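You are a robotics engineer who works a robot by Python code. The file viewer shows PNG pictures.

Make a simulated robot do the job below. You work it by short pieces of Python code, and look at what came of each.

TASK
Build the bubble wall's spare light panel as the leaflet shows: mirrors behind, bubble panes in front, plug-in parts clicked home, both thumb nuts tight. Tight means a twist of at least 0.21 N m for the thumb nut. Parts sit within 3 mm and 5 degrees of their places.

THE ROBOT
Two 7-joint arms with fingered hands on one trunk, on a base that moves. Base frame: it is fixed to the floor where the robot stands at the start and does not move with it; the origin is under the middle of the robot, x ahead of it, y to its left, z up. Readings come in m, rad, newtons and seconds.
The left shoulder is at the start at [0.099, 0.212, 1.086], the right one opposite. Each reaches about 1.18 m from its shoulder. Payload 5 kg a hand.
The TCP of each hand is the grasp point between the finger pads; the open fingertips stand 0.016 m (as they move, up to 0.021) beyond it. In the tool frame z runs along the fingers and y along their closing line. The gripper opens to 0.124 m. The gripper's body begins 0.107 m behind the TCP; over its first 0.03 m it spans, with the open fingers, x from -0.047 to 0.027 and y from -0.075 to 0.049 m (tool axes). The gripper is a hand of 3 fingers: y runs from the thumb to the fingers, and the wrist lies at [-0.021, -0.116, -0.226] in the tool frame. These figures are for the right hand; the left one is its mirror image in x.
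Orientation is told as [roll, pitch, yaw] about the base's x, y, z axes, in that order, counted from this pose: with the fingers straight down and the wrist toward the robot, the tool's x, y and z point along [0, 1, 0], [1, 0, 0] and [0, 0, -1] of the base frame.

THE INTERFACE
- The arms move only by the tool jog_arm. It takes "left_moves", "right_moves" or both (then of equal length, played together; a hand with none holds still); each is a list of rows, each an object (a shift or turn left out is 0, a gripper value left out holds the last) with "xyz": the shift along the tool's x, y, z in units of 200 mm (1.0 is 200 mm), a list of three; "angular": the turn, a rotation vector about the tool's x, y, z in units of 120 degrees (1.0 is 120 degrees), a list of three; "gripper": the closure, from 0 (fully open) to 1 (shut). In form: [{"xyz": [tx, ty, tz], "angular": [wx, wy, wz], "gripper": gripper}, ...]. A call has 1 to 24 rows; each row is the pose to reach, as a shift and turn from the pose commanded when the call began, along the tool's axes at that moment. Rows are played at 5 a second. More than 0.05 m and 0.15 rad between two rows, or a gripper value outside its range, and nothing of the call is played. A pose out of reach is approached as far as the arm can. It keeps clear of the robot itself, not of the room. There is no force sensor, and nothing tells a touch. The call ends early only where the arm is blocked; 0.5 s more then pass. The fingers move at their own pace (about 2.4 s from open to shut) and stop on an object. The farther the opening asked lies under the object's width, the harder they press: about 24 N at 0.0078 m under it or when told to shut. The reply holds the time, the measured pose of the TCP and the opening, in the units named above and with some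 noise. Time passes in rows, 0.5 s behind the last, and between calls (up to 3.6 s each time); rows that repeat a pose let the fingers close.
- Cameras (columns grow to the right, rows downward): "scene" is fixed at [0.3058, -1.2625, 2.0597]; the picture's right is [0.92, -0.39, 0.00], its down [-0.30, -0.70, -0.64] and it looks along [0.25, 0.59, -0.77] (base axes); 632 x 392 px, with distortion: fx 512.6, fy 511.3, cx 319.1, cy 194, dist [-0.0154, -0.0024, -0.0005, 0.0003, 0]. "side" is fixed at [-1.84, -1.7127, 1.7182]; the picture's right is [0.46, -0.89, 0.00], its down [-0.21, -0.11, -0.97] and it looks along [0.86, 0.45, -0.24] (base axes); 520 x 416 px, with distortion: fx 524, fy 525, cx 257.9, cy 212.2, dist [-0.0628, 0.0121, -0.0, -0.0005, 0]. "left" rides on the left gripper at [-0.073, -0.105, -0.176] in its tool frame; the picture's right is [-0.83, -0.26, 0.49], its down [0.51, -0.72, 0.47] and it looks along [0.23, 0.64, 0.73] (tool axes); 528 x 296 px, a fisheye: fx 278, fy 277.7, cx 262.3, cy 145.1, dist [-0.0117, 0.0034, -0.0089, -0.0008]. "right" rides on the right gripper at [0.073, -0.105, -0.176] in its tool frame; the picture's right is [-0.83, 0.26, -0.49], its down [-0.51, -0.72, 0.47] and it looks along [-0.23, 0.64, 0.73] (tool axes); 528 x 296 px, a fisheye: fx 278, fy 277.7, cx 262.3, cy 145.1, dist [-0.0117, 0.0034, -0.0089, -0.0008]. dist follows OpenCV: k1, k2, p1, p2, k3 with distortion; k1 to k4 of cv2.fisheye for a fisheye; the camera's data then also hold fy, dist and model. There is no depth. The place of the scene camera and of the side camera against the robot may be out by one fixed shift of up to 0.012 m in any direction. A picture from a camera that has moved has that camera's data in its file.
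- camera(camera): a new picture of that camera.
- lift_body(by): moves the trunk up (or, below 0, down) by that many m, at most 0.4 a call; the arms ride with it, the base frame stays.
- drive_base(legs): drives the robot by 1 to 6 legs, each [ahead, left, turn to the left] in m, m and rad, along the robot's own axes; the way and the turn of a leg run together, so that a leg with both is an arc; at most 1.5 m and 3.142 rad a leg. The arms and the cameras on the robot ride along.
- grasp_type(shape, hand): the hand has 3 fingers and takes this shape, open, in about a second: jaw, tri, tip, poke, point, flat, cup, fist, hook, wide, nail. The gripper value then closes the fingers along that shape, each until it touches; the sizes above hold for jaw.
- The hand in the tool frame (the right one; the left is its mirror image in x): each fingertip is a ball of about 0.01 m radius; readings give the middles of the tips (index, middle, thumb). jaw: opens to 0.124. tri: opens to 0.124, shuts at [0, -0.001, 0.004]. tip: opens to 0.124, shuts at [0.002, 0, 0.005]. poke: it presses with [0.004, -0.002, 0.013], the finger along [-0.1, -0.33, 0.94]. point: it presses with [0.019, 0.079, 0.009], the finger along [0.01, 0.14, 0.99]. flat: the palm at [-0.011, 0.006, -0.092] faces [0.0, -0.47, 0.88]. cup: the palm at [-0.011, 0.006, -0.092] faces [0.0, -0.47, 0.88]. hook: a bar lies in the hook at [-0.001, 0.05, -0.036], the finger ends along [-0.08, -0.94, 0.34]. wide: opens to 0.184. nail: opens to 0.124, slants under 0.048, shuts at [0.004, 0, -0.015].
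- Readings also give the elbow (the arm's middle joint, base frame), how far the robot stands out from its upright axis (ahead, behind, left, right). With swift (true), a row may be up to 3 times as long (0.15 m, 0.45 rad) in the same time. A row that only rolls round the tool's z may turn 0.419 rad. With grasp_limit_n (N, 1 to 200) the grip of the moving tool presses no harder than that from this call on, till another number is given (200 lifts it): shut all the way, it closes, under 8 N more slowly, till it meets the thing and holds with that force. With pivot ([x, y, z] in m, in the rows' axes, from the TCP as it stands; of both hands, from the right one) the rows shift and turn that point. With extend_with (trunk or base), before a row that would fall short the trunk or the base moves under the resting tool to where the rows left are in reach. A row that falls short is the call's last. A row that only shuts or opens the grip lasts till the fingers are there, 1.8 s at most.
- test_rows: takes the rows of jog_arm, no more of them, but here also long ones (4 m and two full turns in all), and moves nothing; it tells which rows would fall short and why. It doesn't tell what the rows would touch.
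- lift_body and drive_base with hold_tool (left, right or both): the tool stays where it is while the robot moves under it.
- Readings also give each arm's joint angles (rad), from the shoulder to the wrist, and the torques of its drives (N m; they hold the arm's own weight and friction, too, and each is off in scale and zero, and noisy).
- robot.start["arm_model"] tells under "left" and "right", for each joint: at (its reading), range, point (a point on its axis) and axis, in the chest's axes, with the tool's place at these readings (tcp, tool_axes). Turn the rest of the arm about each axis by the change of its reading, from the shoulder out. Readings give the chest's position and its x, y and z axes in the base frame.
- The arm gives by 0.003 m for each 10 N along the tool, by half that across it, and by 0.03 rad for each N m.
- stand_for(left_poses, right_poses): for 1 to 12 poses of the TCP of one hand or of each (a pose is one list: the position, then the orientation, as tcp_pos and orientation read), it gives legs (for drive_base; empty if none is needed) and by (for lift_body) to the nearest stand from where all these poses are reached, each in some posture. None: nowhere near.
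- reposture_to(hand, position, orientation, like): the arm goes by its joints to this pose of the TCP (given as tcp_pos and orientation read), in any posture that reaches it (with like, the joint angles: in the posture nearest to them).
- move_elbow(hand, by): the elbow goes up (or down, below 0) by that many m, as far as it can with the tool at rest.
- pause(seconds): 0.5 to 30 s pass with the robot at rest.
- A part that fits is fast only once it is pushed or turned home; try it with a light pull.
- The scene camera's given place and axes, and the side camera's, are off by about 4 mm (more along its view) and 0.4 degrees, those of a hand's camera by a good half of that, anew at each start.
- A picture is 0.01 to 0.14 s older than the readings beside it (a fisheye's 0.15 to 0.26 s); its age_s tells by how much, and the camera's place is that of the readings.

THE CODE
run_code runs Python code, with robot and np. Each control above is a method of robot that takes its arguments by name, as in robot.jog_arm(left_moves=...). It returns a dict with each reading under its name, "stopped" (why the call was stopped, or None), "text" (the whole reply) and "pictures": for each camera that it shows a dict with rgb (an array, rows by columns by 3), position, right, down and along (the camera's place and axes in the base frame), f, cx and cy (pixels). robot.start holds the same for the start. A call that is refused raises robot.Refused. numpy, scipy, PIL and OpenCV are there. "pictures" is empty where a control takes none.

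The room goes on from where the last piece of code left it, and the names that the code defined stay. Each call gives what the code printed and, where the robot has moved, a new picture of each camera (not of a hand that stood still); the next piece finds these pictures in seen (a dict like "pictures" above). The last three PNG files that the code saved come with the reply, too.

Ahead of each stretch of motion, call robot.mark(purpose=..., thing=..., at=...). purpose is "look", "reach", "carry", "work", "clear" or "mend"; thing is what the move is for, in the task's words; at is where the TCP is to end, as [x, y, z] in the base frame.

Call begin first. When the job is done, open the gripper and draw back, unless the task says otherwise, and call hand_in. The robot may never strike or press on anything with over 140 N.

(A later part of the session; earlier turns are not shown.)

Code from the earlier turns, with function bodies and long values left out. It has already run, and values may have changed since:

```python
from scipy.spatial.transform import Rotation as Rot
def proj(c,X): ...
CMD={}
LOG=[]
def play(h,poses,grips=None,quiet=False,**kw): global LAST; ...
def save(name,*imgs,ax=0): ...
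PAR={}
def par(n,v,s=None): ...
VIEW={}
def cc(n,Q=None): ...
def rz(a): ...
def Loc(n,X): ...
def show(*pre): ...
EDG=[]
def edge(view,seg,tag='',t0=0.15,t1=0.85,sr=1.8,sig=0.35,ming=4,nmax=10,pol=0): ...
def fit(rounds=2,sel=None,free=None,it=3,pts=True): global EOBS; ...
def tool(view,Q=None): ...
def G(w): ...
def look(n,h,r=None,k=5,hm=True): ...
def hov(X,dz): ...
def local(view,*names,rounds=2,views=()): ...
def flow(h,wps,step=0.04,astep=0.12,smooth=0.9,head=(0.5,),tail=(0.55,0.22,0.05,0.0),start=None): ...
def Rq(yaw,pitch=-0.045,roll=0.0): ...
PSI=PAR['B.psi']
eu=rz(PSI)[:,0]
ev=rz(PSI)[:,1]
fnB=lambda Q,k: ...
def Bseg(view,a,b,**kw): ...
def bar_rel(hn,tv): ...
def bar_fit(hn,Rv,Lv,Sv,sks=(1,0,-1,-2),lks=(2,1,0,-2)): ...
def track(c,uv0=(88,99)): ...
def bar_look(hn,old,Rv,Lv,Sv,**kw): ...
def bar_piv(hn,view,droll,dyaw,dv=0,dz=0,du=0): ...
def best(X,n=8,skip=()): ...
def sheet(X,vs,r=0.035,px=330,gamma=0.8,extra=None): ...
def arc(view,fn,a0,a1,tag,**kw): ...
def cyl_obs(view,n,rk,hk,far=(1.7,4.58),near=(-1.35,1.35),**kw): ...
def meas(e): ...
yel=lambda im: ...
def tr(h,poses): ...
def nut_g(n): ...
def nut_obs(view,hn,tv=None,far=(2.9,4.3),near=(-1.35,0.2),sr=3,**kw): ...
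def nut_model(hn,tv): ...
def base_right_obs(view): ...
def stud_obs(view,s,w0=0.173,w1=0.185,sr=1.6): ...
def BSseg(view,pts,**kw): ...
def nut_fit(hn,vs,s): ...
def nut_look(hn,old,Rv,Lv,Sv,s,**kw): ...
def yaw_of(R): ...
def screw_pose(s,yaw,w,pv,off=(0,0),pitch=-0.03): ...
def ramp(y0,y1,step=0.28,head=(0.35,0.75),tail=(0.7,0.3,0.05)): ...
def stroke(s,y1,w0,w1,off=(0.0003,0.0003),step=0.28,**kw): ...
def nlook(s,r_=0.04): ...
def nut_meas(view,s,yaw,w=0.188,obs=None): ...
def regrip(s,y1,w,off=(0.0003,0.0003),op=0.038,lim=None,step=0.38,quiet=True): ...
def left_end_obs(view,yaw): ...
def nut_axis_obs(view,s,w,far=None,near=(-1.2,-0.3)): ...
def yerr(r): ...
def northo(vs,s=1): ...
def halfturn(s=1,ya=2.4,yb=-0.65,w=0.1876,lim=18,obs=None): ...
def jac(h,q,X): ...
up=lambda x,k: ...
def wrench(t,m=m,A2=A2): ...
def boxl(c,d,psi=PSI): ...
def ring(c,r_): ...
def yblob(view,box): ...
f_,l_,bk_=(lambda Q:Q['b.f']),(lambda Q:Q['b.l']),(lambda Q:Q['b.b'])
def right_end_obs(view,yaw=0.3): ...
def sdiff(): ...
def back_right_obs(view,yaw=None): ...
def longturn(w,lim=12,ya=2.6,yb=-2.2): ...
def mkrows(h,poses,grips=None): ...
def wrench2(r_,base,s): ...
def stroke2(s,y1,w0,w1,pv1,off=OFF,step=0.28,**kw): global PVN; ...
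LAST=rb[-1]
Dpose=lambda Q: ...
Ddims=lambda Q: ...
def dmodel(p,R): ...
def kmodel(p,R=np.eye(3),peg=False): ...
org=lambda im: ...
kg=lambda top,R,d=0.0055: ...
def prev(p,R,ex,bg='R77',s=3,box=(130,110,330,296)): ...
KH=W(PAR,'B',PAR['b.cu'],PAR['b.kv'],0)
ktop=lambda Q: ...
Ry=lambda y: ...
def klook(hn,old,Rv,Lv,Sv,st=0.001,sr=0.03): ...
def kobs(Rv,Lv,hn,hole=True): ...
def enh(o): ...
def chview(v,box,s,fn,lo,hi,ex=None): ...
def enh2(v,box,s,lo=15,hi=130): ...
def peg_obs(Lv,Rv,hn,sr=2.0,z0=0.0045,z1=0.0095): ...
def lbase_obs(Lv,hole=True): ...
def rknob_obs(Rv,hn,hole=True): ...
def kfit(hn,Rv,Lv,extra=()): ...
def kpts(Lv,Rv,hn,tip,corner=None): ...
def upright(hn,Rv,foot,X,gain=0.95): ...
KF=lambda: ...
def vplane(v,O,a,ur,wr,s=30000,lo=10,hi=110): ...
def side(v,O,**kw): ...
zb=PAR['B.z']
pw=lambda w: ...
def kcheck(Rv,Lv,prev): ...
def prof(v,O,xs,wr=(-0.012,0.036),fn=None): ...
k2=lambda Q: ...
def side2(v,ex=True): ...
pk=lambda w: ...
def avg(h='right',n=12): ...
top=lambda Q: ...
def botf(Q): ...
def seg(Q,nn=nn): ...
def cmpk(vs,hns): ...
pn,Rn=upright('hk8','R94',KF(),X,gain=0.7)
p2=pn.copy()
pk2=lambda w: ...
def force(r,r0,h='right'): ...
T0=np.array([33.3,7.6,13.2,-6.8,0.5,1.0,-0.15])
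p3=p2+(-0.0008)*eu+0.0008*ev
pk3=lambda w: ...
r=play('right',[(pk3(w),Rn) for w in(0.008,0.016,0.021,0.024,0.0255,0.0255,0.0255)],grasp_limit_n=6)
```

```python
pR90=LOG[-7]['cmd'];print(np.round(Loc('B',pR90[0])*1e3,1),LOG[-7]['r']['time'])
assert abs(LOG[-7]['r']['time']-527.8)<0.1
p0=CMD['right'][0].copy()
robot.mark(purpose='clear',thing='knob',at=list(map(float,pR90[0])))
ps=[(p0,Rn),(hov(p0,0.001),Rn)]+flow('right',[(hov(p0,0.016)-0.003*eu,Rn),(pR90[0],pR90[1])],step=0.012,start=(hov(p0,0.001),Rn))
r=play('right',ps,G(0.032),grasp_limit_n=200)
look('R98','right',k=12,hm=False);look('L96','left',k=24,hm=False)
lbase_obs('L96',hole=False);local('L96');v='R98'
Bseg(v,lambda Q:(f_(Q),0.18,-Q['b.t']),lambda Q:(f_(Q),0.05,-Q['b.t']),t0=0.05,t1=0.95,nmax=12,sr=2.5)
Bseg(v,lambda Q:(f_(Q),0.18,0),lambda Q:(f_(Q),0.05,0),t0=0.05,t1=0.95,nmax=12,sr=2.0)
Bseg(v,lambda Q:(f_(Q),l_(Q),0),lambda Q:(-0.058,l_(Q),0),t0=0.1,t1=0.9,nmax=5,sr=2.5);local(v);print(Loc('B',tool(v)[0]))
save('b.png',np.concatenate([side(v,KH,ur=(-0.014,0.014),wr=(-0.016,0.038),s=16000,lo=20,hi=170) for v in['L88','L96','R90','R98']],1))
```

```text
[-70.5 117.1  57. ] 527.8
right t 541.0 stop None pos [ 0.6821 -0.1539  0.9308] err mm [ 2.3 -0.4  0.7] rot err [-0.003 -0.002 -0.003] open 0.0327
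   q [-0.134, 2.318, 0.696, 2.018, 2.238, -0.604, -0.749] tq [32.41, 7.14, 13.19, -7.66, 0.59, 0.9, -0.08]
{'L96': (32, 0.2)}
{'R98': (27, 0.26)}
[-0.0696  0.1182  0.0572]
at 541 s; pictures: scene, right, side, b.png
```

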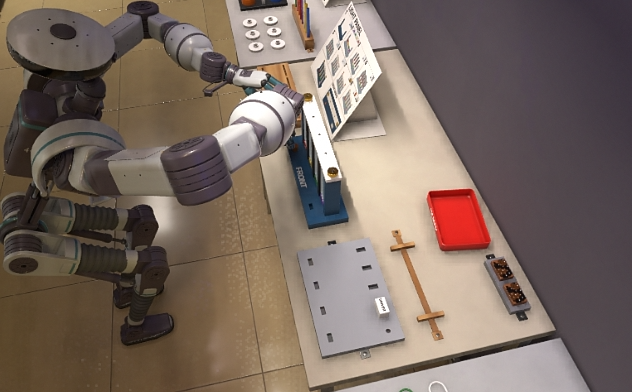

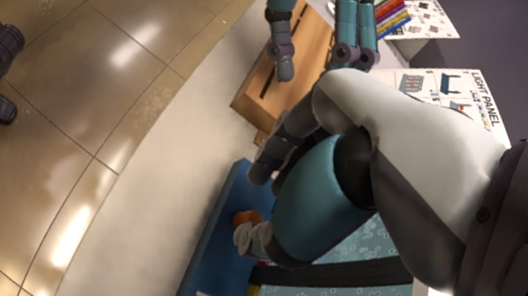

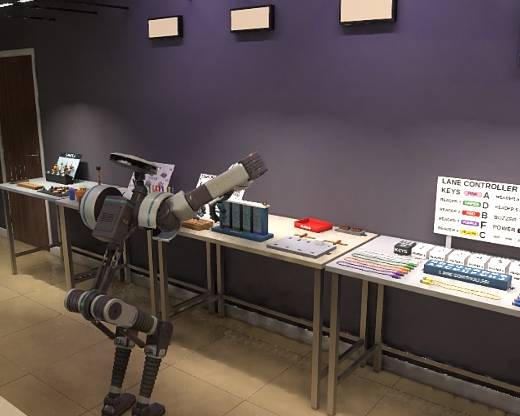

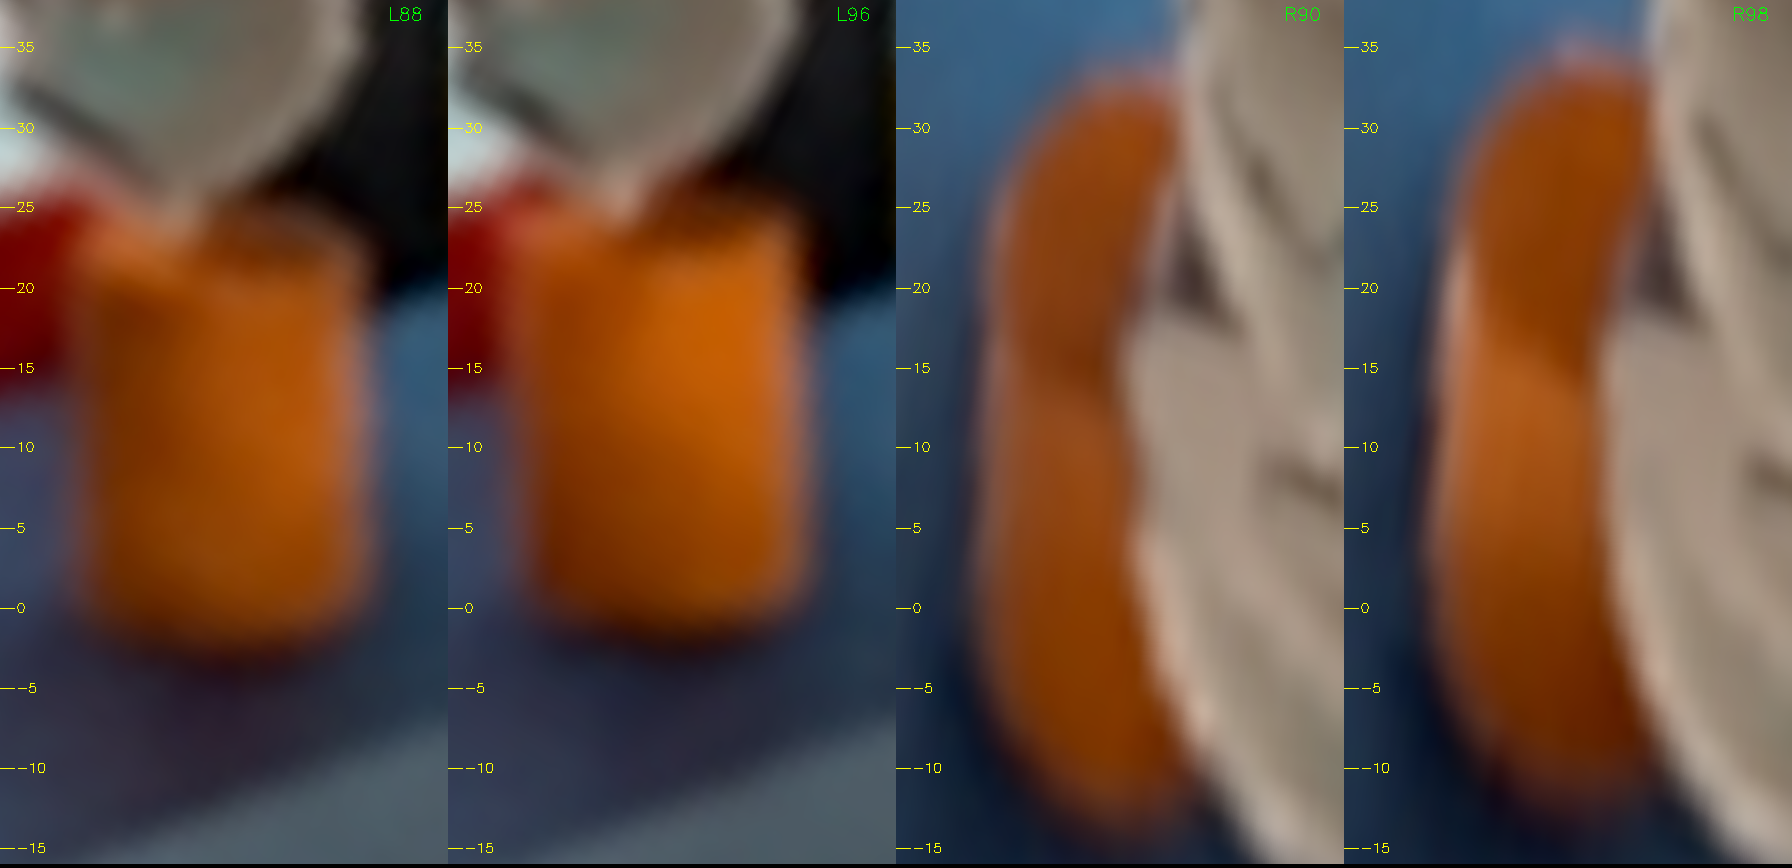

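```python
print(set(e['r'].get('right_shape') for e in LOG))
Rk2=Rq(np.pi/2,-0.02,-0.19);print(np.round(rz(PSI).T@Rk2,3))
p4=KH+0.0002*eu-0.0001*ev-Rk2@np.array([-0.003,0.0012,0.004])-0.0003*eu-0.0013*ev
pk4=lambda w:np.r_[p4[:2],zb+w];print(np.round(Loc('B',pk4(0.02))*1e3,1))
robot.mark(purpose='mend',thing='knob',at=list(map(float,pk4(0.02))))
ps=flow('right',[(pk4(0.04),Rk2),(pk4(0.02),Rk2)],step=0.014)
print(len(ps))
r=play('right',ps,G(0.03))
kcheck('R99','L97',[('R98','L96')]);print(r['right_fingertips'])
save('b.png',np.concatenate([side(v,KH,ur=(-0.03,0.03),wr=(-0.016,0.038),s=14000,lo=20,hi=170) for v in['L97','R99']],1))
```

```text
{'jaw'}
[[-0.982  0.     0.189]
 [ 0.004  1.     0.02 ]
 [-0.189  0.02  -0.982]]
[-56.8 117.4  20. ]
7
right t 542.5 stop None pos [ 0.6932 -0.1535  0.8945] err mm [-0.1  2.1  1.4] rot err [ 0.002  0.001 -0.002] open 0.0311
   q [-0.234, 2.267, 0.721, 2.007, 2.227, -0.518, -0.819] tq [33.29, 8.26, 12.5, -4.68, 0.36, 1.16, -0.03]
{'L97': (30, 0.12)}
{'R99': (28, 0.23)}
[-0.0563  0.1199  0.0214]
[[0.0083, 0.0252, 0.0048], [-0.0156, 0.0247, 0.0046], [0.0004, -0.0267, 0.0037]]
at 543 s; pictures: scene, right, side, a.png, b.png
```

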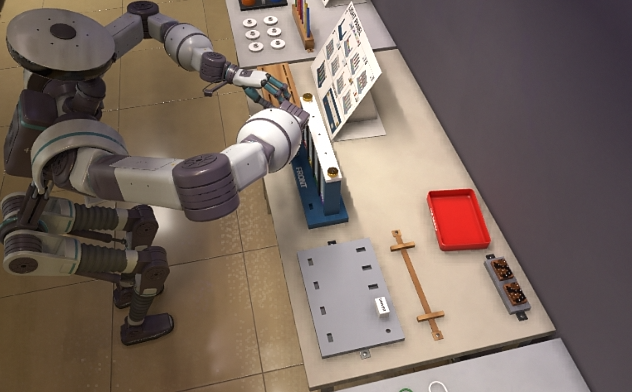

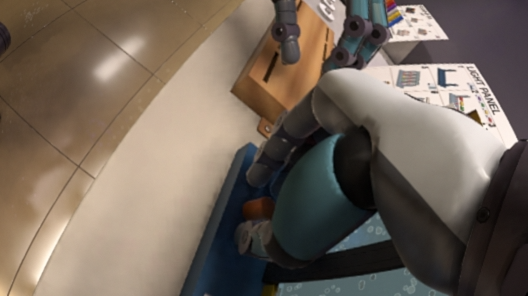

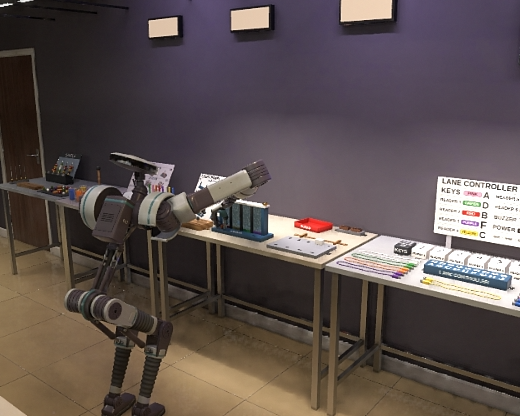

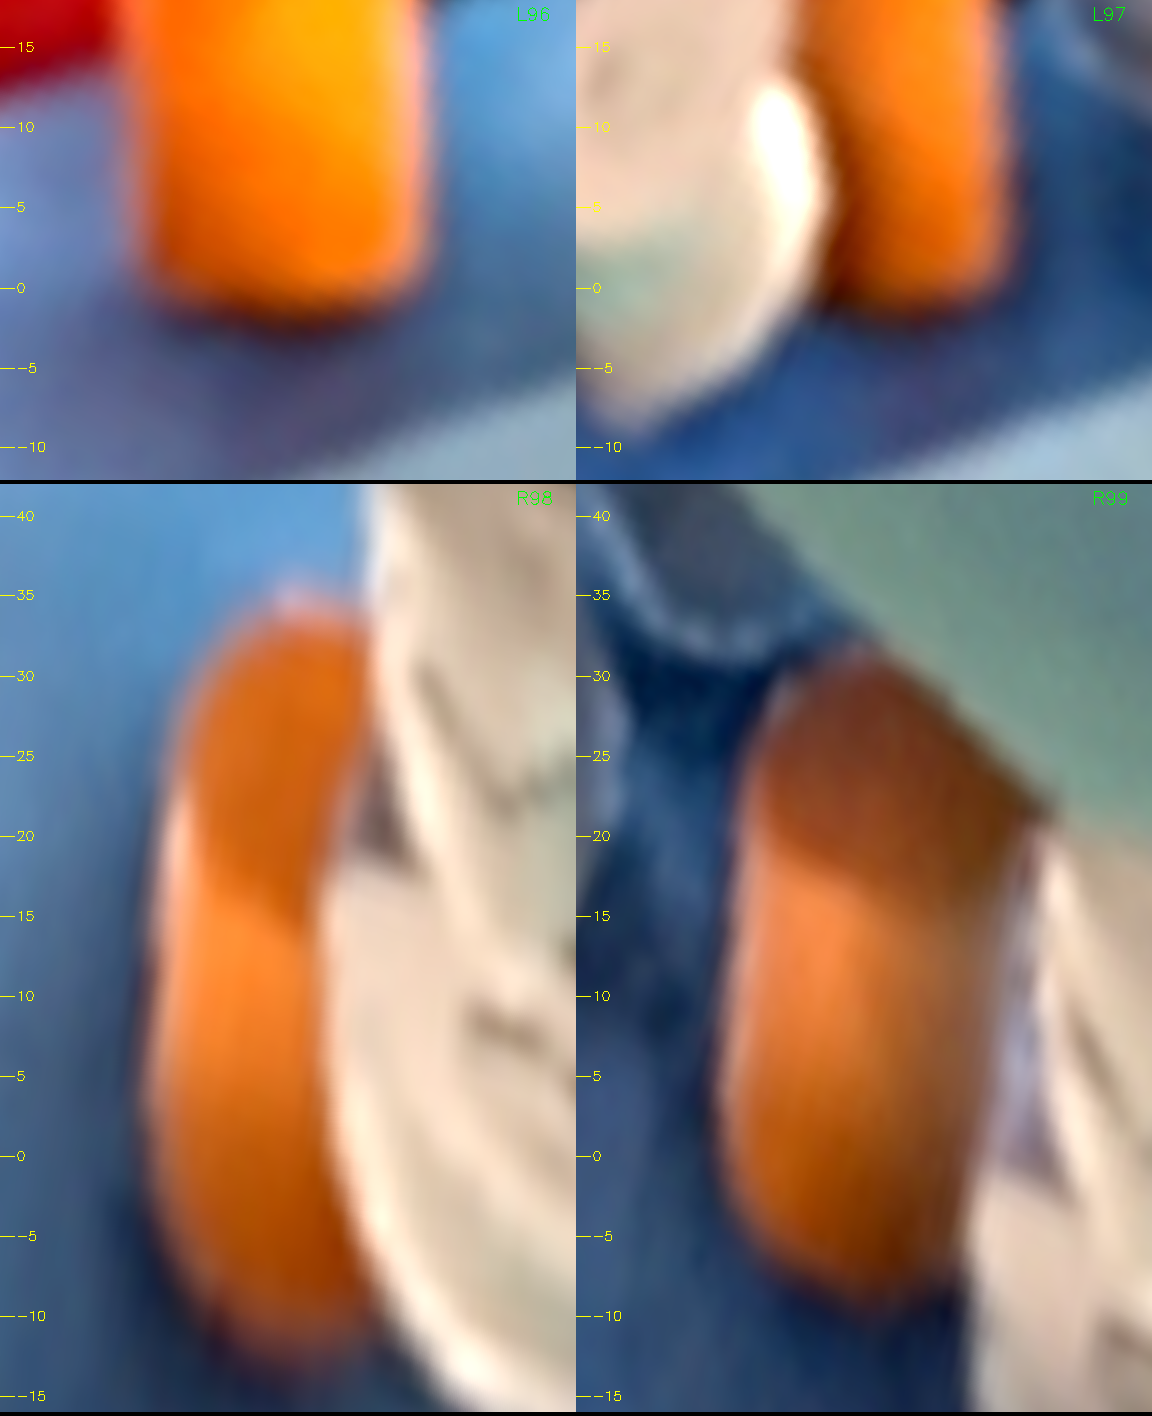

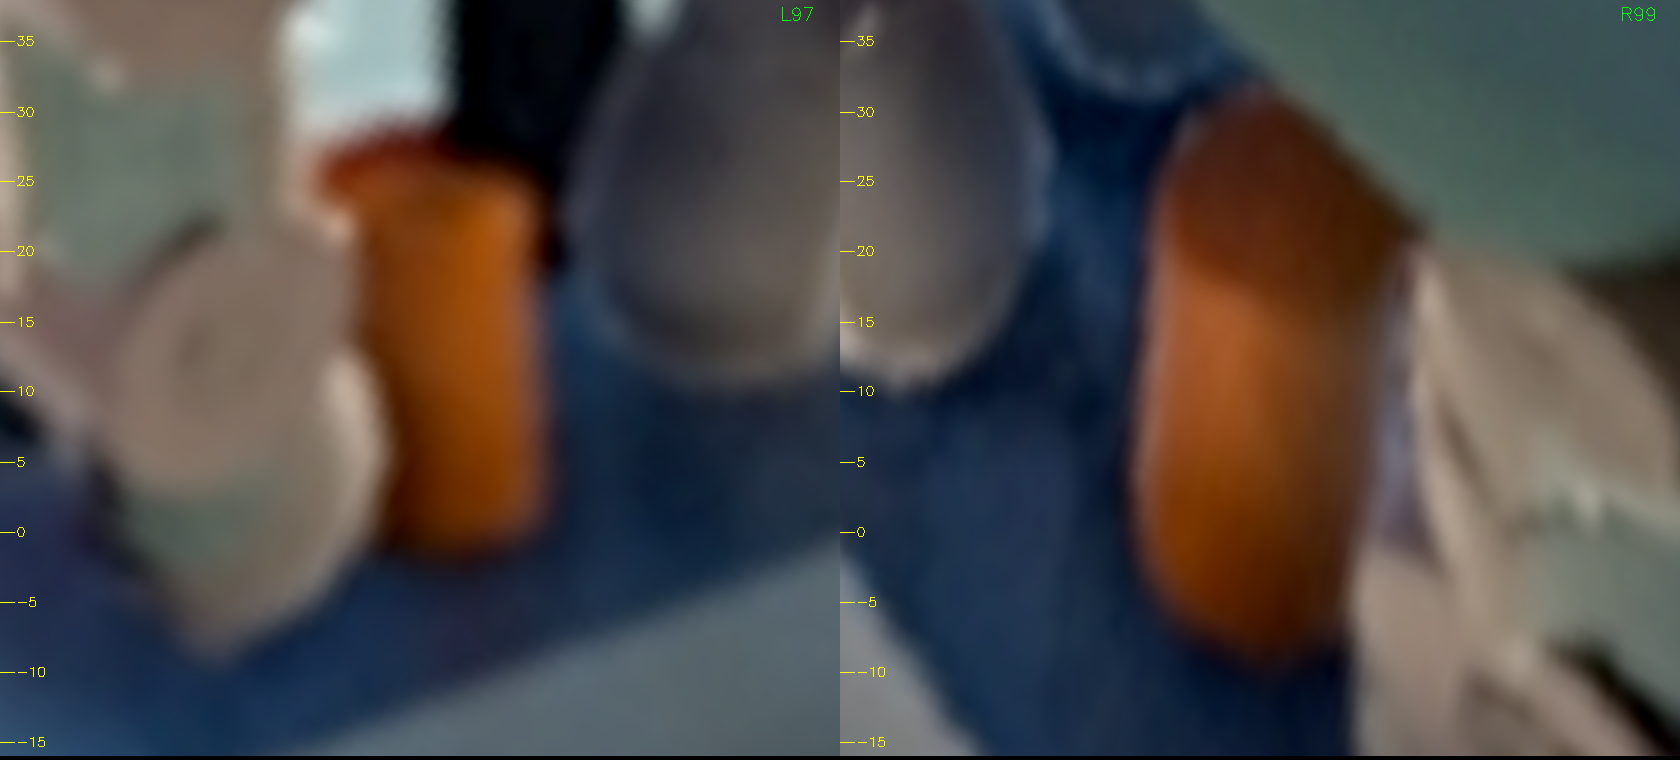

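```python
print(LAST['time'],np.round(Loc('B',CMD['right'][0])*1e3,1),len(LOG),list(VIEW)[-4:])
r_=robot.camera(camera='right');print(r_['text'][:300])
# fit the free-standing knob's pose in both hand cameras
def kfree(n,Rv,Lv):
    for k,v_,s_ in(('du',0.0,0.0005),('dv',0.0,0.0005),('dw',0.001,0.003),('a',0,0.1),('b',0,0.1)): par(f'{n}.{k}',v_,s_)
    def pose(Q):
        R=rz(PSI)@Rot.from_rotvec([-Q[n+'.b'],Q[n+'.a'],0]).as_matrix()
        return KH+rz(PSI)@np.array([Q[n+'.du'],Q[n+'.dv'],Q[n+'.dw']]),R
    def sil(v,sg,z0,z1):
        p,R=pose(PAR);d=R.T@(cc(v)['position']-p);nn=np.array([-d[1],d[0],0])/np.hypot(d[0],d[1])
        def seg(Q):
            p,R=pose(Q);return p+(sg*nn*Q['k2.r']+np.array([[0,0,z0],[0,0,z1]]))@R.T
        edge(v,seg,'cyl',t0=0,t1=1,sr=2.5,nmax=6,ming=1.5);EDG[-1].update(chan=org,polys=[])
    return pose,sil
par('k2.r',0.0088,0.0005);par('k2.h',0.0215,0.001)
poseA,sil=kfree('kA','R99','L97')
def topf(pose): return lambda Q:(pose(Q)[0]+pose(Q)[1][:,2]*Q['k2.h'],Q['k2.r'],pose(Q)[1])
def botf2(pose): return lambda Q:(pose(Q)[0],Q['k2.r'],pose(Q)[1])
for v in('R99','R98'):
    sil(v,-1,0.002,0.02);arc(v,botf2(poseA),-1.4,0.1,'cyl',chan=org,sr=2.5,ming=1.5);arc(v,topf(poseA),3.3,4.6,'cyl',chan=org,sr=2.5,ming=1.5)
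sil('L96',-1,0.002,0.011);sil('L96',1,0.002,0.02);sil('L97',1,0.002,0.02)
arc('L96',botf2(poseA),-1.2,1.2,'cyl',chan=org,sr=2.5,ming=1.5)
vs=('R99','R98','L96','L97')
fit(4,sel=lambda e:e['view'] in vs,free=lambda k:k.split('.')[0] in vs+('kA','k2'));show('kA','k2')
poseB,sil=kfree('kB','R90','L88')
sil('R90',-1,0.002,0.02);arc('R90',botf2(poseB),-1.4,0.1,'cyl',chan=org,sr=2.5,ming=1.5);arc('R90',topf(poseB),3.3,4.6,'cyl',chan=org,sr=2.5,ming=1.5)
sil('L88',-1,0.002,0.011);sil('L88',1,0.002,0.02);arc('L88',botf2(poseB),-1.2,1.2,'cyl',chan=org,sr=2.5,ming=1.5)
vs2=vs+('R90','L88')
fit(4,sel=lambda e:e['view'] in vs2,free=lambda k:k.split('.')[0] in vs2+('kA','kB','k2'));show('kA','kB','k2')
save('a.png',enh(sheet(hov(KH,0.011),['R99','R98','L96'],0.024,600,0.8)),enh(sheet(hov(KH,0.011),['L97','R90','L88'],0.024,600,0.8)))
```

```text
542.5 [-56.8 117.4  20. ] 214 ['R98', 'L96', 'R99', 'L97']
taken
{'L96': (48, 0.12), 'R98': (43, 0.2), 'L97': (36, 0.15), 'R99': (46, 0.19)}
kA.du=0.4(0.2)  kA.dv=0.1(0.3)  kA.dw=1.8(0.3)  kA.a=65.3(21.7)  kA.b=-30.8(18.9)
k2.r=8.7(0.1)  k2.h=20.5(0.4)
{'L88': (58, 0.19), 'R90': (56, 0.2), 'L96': (48, 0.13), 'R98': (43, 0.21), 'L97': (36, 0.15), 'R99': (46, 0.2)}
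kA.du=0.4(0.2)  kA.dv=0.1(0.3)  kA.dw=1.8(0.3)  kA.a=66.2(21.2)  kA.b=-29.4(18.6)
kB.du=0.1(0.3)  kB.dv=-0.0(0.3)  kB.dw=1.3(0.3)  kB.a=21.2(26.2)  kB.b=-22.3(22.2)
k2.r=8.7(0.1)  k2.h=20.4(0.4)
at 543 s; pictures: a.png
```

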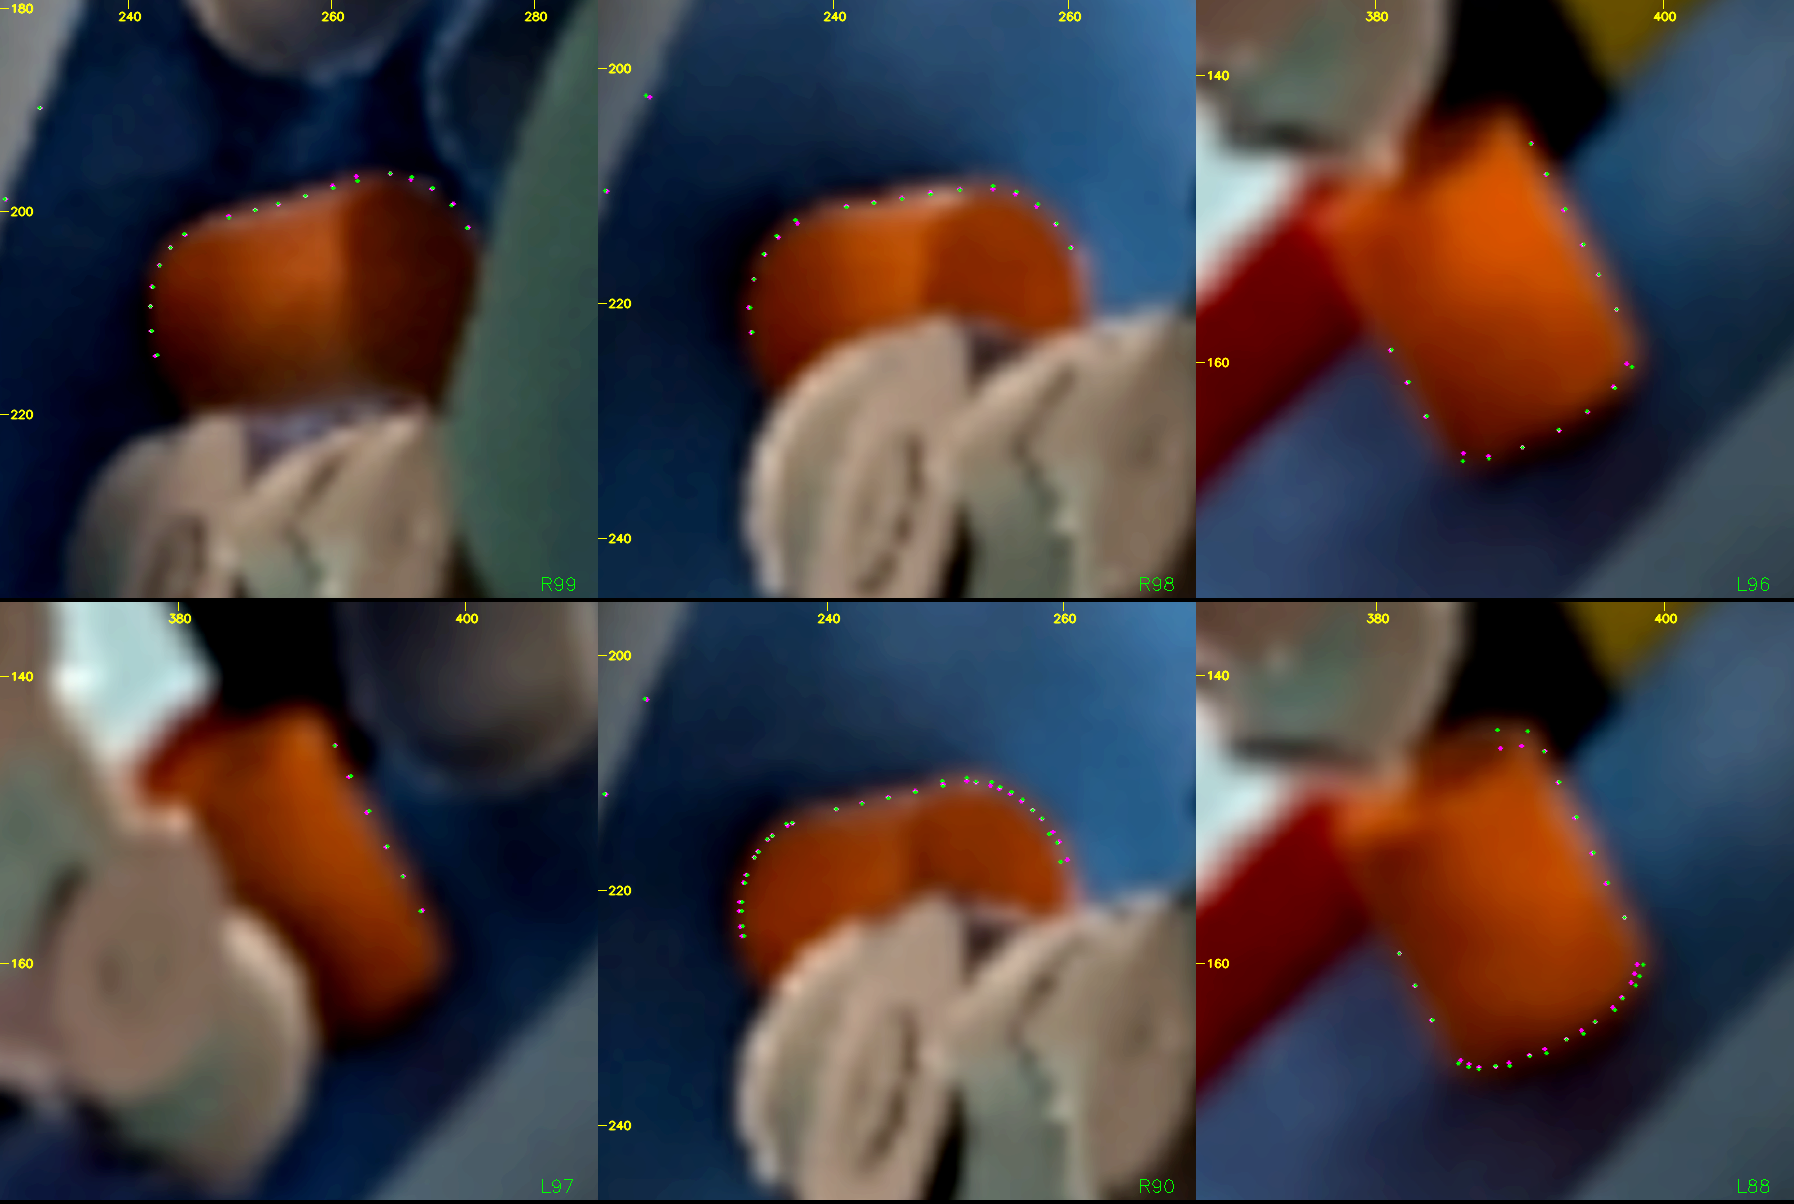

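```python
p5=p4-0.0011*ev;pk5=lambda w:np.r_[p5[:2],zb+w]
robot.mark(purpose='reach',thing='knob',at=list(map(float,pk5(0.02))))
r=play('right',[(pk5(0.02),Rk2),(pk5(0.02),Rk2)],[G(0.022),1.0],grasp_limit_n=3)
print(r['right_fingertips'],np.round(Loc('B',np.array(r['right_tcp_pos']))*1e3,1),force(r,T0))
kcheck('R100','L98',[('R99','L97')])
```

```text
right t 544.2 stop None pos [ 0.6934 -0.1548  0.8939] err mm [0.3 1.9 0.8] rot err [ 0.002  0.001 -0.002] open 0.01
   q [-0.234, 2.265, 0.721, 2.007, 2.227, -0.52, -0.82] tq [33.69, 7.84, 12.0, -4.52, 0.27, 0.82, -0.09]
[[0.0092, 0.011, 0.0058], [-0.0146, 0.0158, 0.0056], [-0.0001, -0.0185, 0.0039]] [-56.9 118.2  20.8] [-1.2  0.5 -1.9]
{'L98': (30, 0.15)}
{'R100': (29, 0.27)}
[-0.0568  0.1187  0.0213]
at 544 s; pictures: scene, right, side, a.png
```

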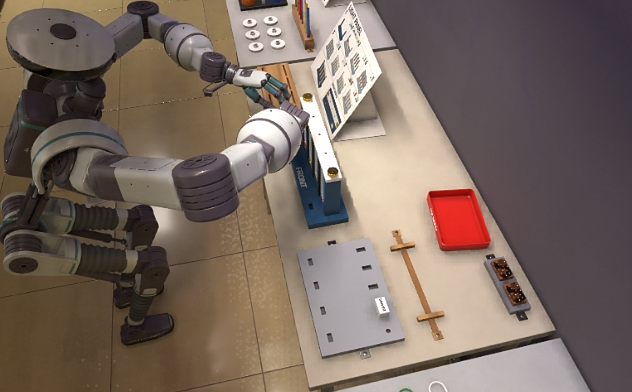

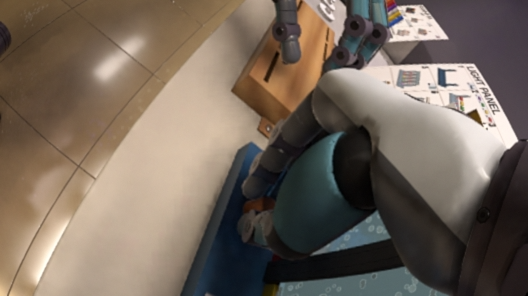

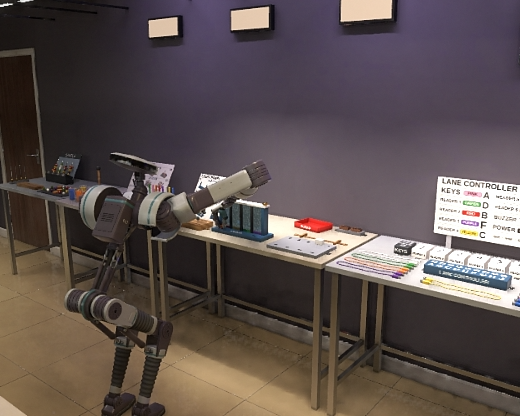

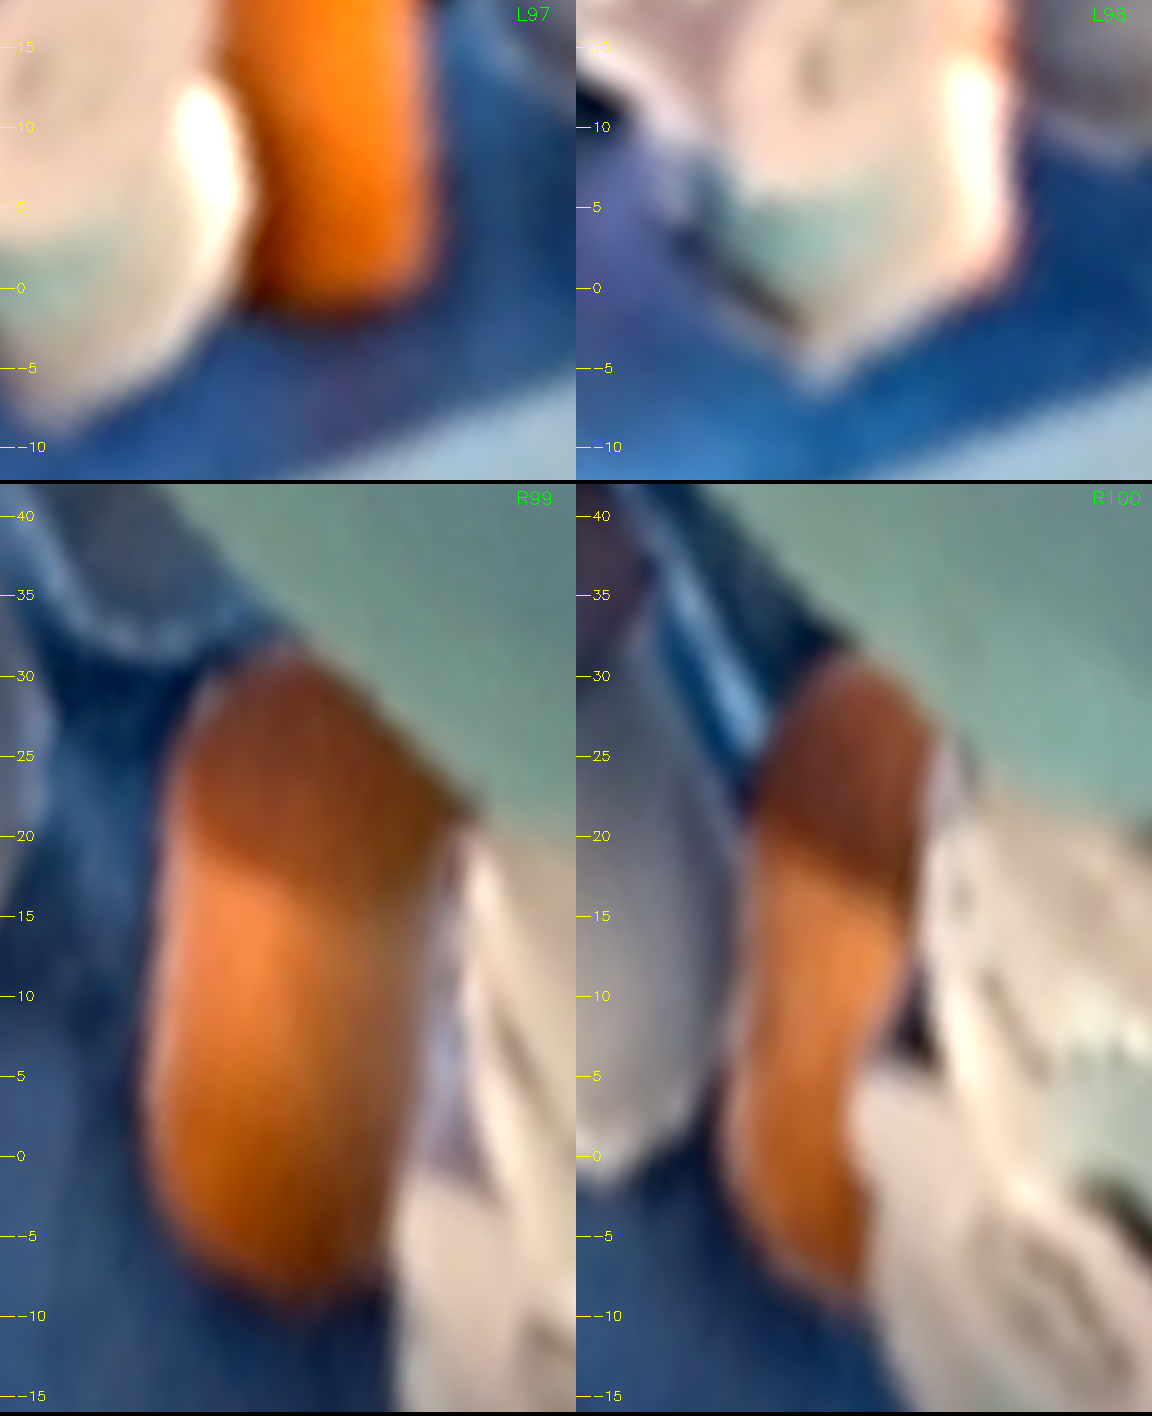

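```python
robot.mark(purpose='work',thing='knob',at=list(map(float,pk5(0.025))))
r=play('right',[(pk5(w),Rk2) for w in(0.0215,0.0235,0.0252,0.0255,0.0255)],1.0,grasp_limit_n=3)
print(r['right_fingertips'],np.round(Loc('B',np.array(r['right_tcp_pos']))*1e3,1),force(r,T0))
kcheck('R101','L99',[('R100','L98')])
```

```text
right t 545.3 stop None pos [ 0.6909 -0.1562  0.8997] err mm [-2.2  0.5  1.1] rot err [ 0.002  0.001 -0.002] open 0.0094
   q [-0.227, 2.26, 0.724, 2.009, 2.229, -0.529, -0.819] tq [35.82, 6.49, 14.42, -6.41, 0.63, 1.45, -0.23]
[[0.0088, 0.0119, 0.0052], [-0.0146, 0.0158, 0.0056], [0.0006, -0.0162, 0.003]] [-59.1 116.3  26.6] [-0.3 -0.   3.3]
{'L99': (30, 0.22)}
{'R101': (29, 0.23)}
[-0.0576  0.1169  0.0262]
at 545 s; pictures: scene, right, side, a.png
```

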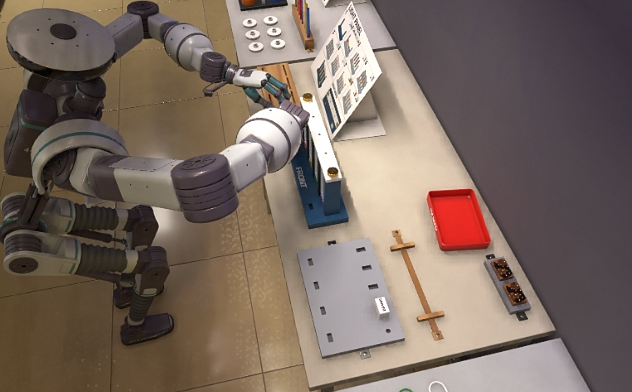

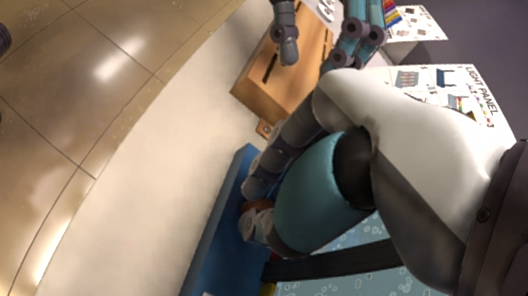

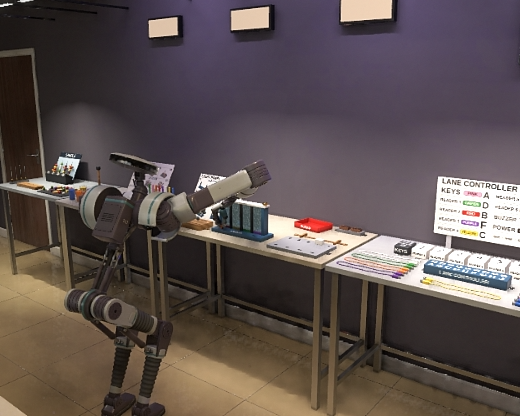

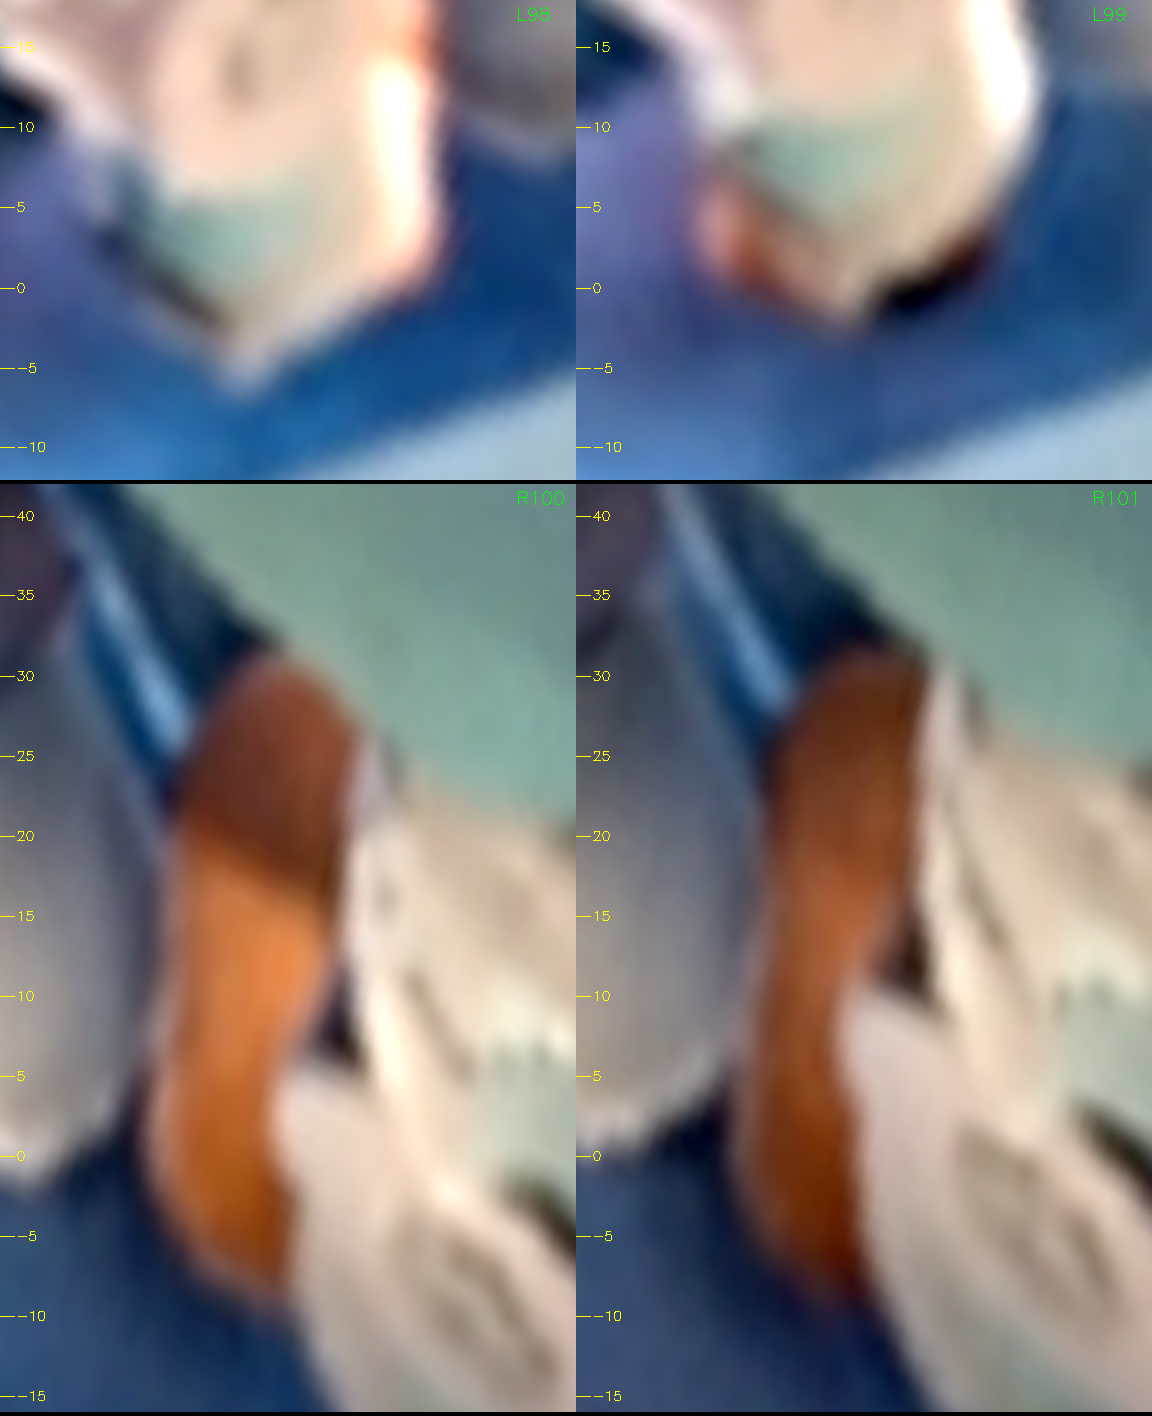

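```python
from scipy.ndimage import map_coordinates as mc_
def prof(v,lat,ws):
    C=cc(v);d=C['position']-KH;a=np.array([-d[1],d[0],0])/np.hypot(d[0],d[1]);e=np.array([d[0],d[1],0])/np.hypot(d[0],d[1])
    out=[]
    for l in lat:
        X=KH+a*l+e*np.sqrt(0.0089**2-l**2)+np.c_[0*ws,0*ws,ws];u=proj(C,X)
        out.append([mc_(VIEW[v]['img'][...,k],[u[:,1],u[:,0]],order=3) for k in range(3)])
    return np.mean(out,0)
ws=np.arange(-0.005,0.0051,0.001)
print('w   ',np.round(ws*1e3).astype(int))
for v,t in(('L84','press1'),('L85','pull1'),('L86','press2'),('L87','pull2'),('L88','free'),('L89','regrip'),('L94','press3'),('L95','pull'),('L96','free'),('L99','pull')):
    P_=prof(v,[-0.005,-0.004,-0.003],ws);print(v,t,'R',np.round(P_[0]).astype(int),'B',np.round(P_[2]).astype(int))
```

```text
w    [-5 -4 -3 -2 -1  0  1  2  3  4  5]
L84 press1 R [16 16 16 16 15 14 14 17 20 24 29] B [36 36 35 33 28 21 15 14 17 22 27]
L85 pull1 R [18 18 18 16 15 14 14 12 12 14 16] B [38 37 35 34 31 28 24 17 10  5  5]
L86 press2 R [20 19 19 19 19 19 21 23 24 26 26] B [32 31 29 27 23 17 10  6  4  3  4]
L87 pull2 R [19 19 19 18 17 15 13 13 15 17 17] B [32 30 29 27 23 18 11  6  3  2  2]
L88 free R [23 22 21 21 21 22 27 36 44 50 54] B [27 26 25 24 22 17 12  9  7  6  6]
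L89 regrip R [16 16 16 15 15 15 15 17 20 23 23] B [32 31 29 28 25 21 15 11 11 14 16]
L94 press3 R [17 17 16 16 16 15 13 12 14 15 15] B [34 33 32 30 25 19 11  5  3  2  2]
L95 pull R [18 17 16 15 14 13 14 19 24 29 31] B [34 33 32 29 26 22 17 13  9  7  6]
L96 free R [21 20 20 19 18 18 19 27 38 46 51] B [31 30 30 29 27 22 17 12  9  7  5]
L99 pull R [15 15 15 15 16 16 19 24 32 39 41] B [36 35 34 34 32 29 26 23 24 27 28]
at 545 s; pictures: none, as the robot has not moved
```

```python
Rk3=Rq(np.pi/2,-0.02,-0.23)
th=np.array([0.0005,-0.011,0.004])
p6=KH-0.001*eu+0.0005*ev-Rk3@th;pk6=lambda w:np.r_[p6[:2],zb+w];print(np.round(Loc('B',pk6(0.04))*1e3,1))
robot.mark(purpose='reach',thing='knob',at=list(map(float,pk6(0.041))))
ps=[(pk5(0.0255),Rk2)]+flow('right',[(pk5(0.040),Rq(np.pi/2,-0.02,-0.21)),(pk6(0.042),Rk3),(pk6(0.040),Rk3)],step=0.009,smooth=0.5)
print(len(ps),[np.round(Loc('B',p_[0])*1e3).tolist() for p_ in ps])
gr=[G(0.018),G(0.018),G(0.018)]+[1.0]*(len(ps)-3)
r=play('right',ps,gr,grasp_limit_n=3)
print(r['right_fingertips'],np.round(Loc('B',np.array(r['right_tcp_pos']))*1e3,1),force(r,T0))
kcheck('R102','L100',[('R99','L97')])
pT,RT=tool('R102');print('tips',np.round([Loc('B',pT+RT@np.array(t))*1e3 for t in r['right_fingertips']],1))
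save('b.png',np.concatenate([side(v,KH,ur=(-0.03,0.03),wr=(-0.016,0.045),s=14000,lo=20,hi=170) for v in['L100','R102']],1))
```

```text
[-54.5 131.5  40. ]
9 [[-57.0, 116.0, 25.0], [-57.0, 116.0, 29.0], [-57.0, 116.0, 37.0], [-56.0, 120.0, 40.0], [-55.0, 127.0, 41.0], [-55.0, 131.0, 41.0], [-54.0, 131.0, 40.0], [-54.0, 131.0, 40.0], [-54.0, 131.0, 40.0]]
right t 548.2 stop None pos [ 0.6986 -0.1419  0.914 ] err mm [0.5 0.2 0.9] rot err [ 0.001  0.001 -0.003] open 0.0
   q [-0.199, 2.295, 0.721, 2.018, 2.197, -0.497, -0.771] tq [32.03, 6.61, 12.92, -6.19, 0.32, 1.13, -0.18]
[[0.0099, 0.006, 0.005], [-0.0158, 0.0055, 0.0049], [0.0004, -0.0085, 0.0029]] [-54.1 131.8  40.9] [ 0.6  0.6 -1.5]
{'L100': (31, 0.13)}
{'R102': (27, 0.29)}
[-0.0541  0.1334  0.0419]
tips [[-62.6 139.5  34.9]
 [-37.6 138.8  40.8]
 [-53.9 124.9  38.8]]
at 548 s; pictures: scene, right, side, a.png, b.png
```

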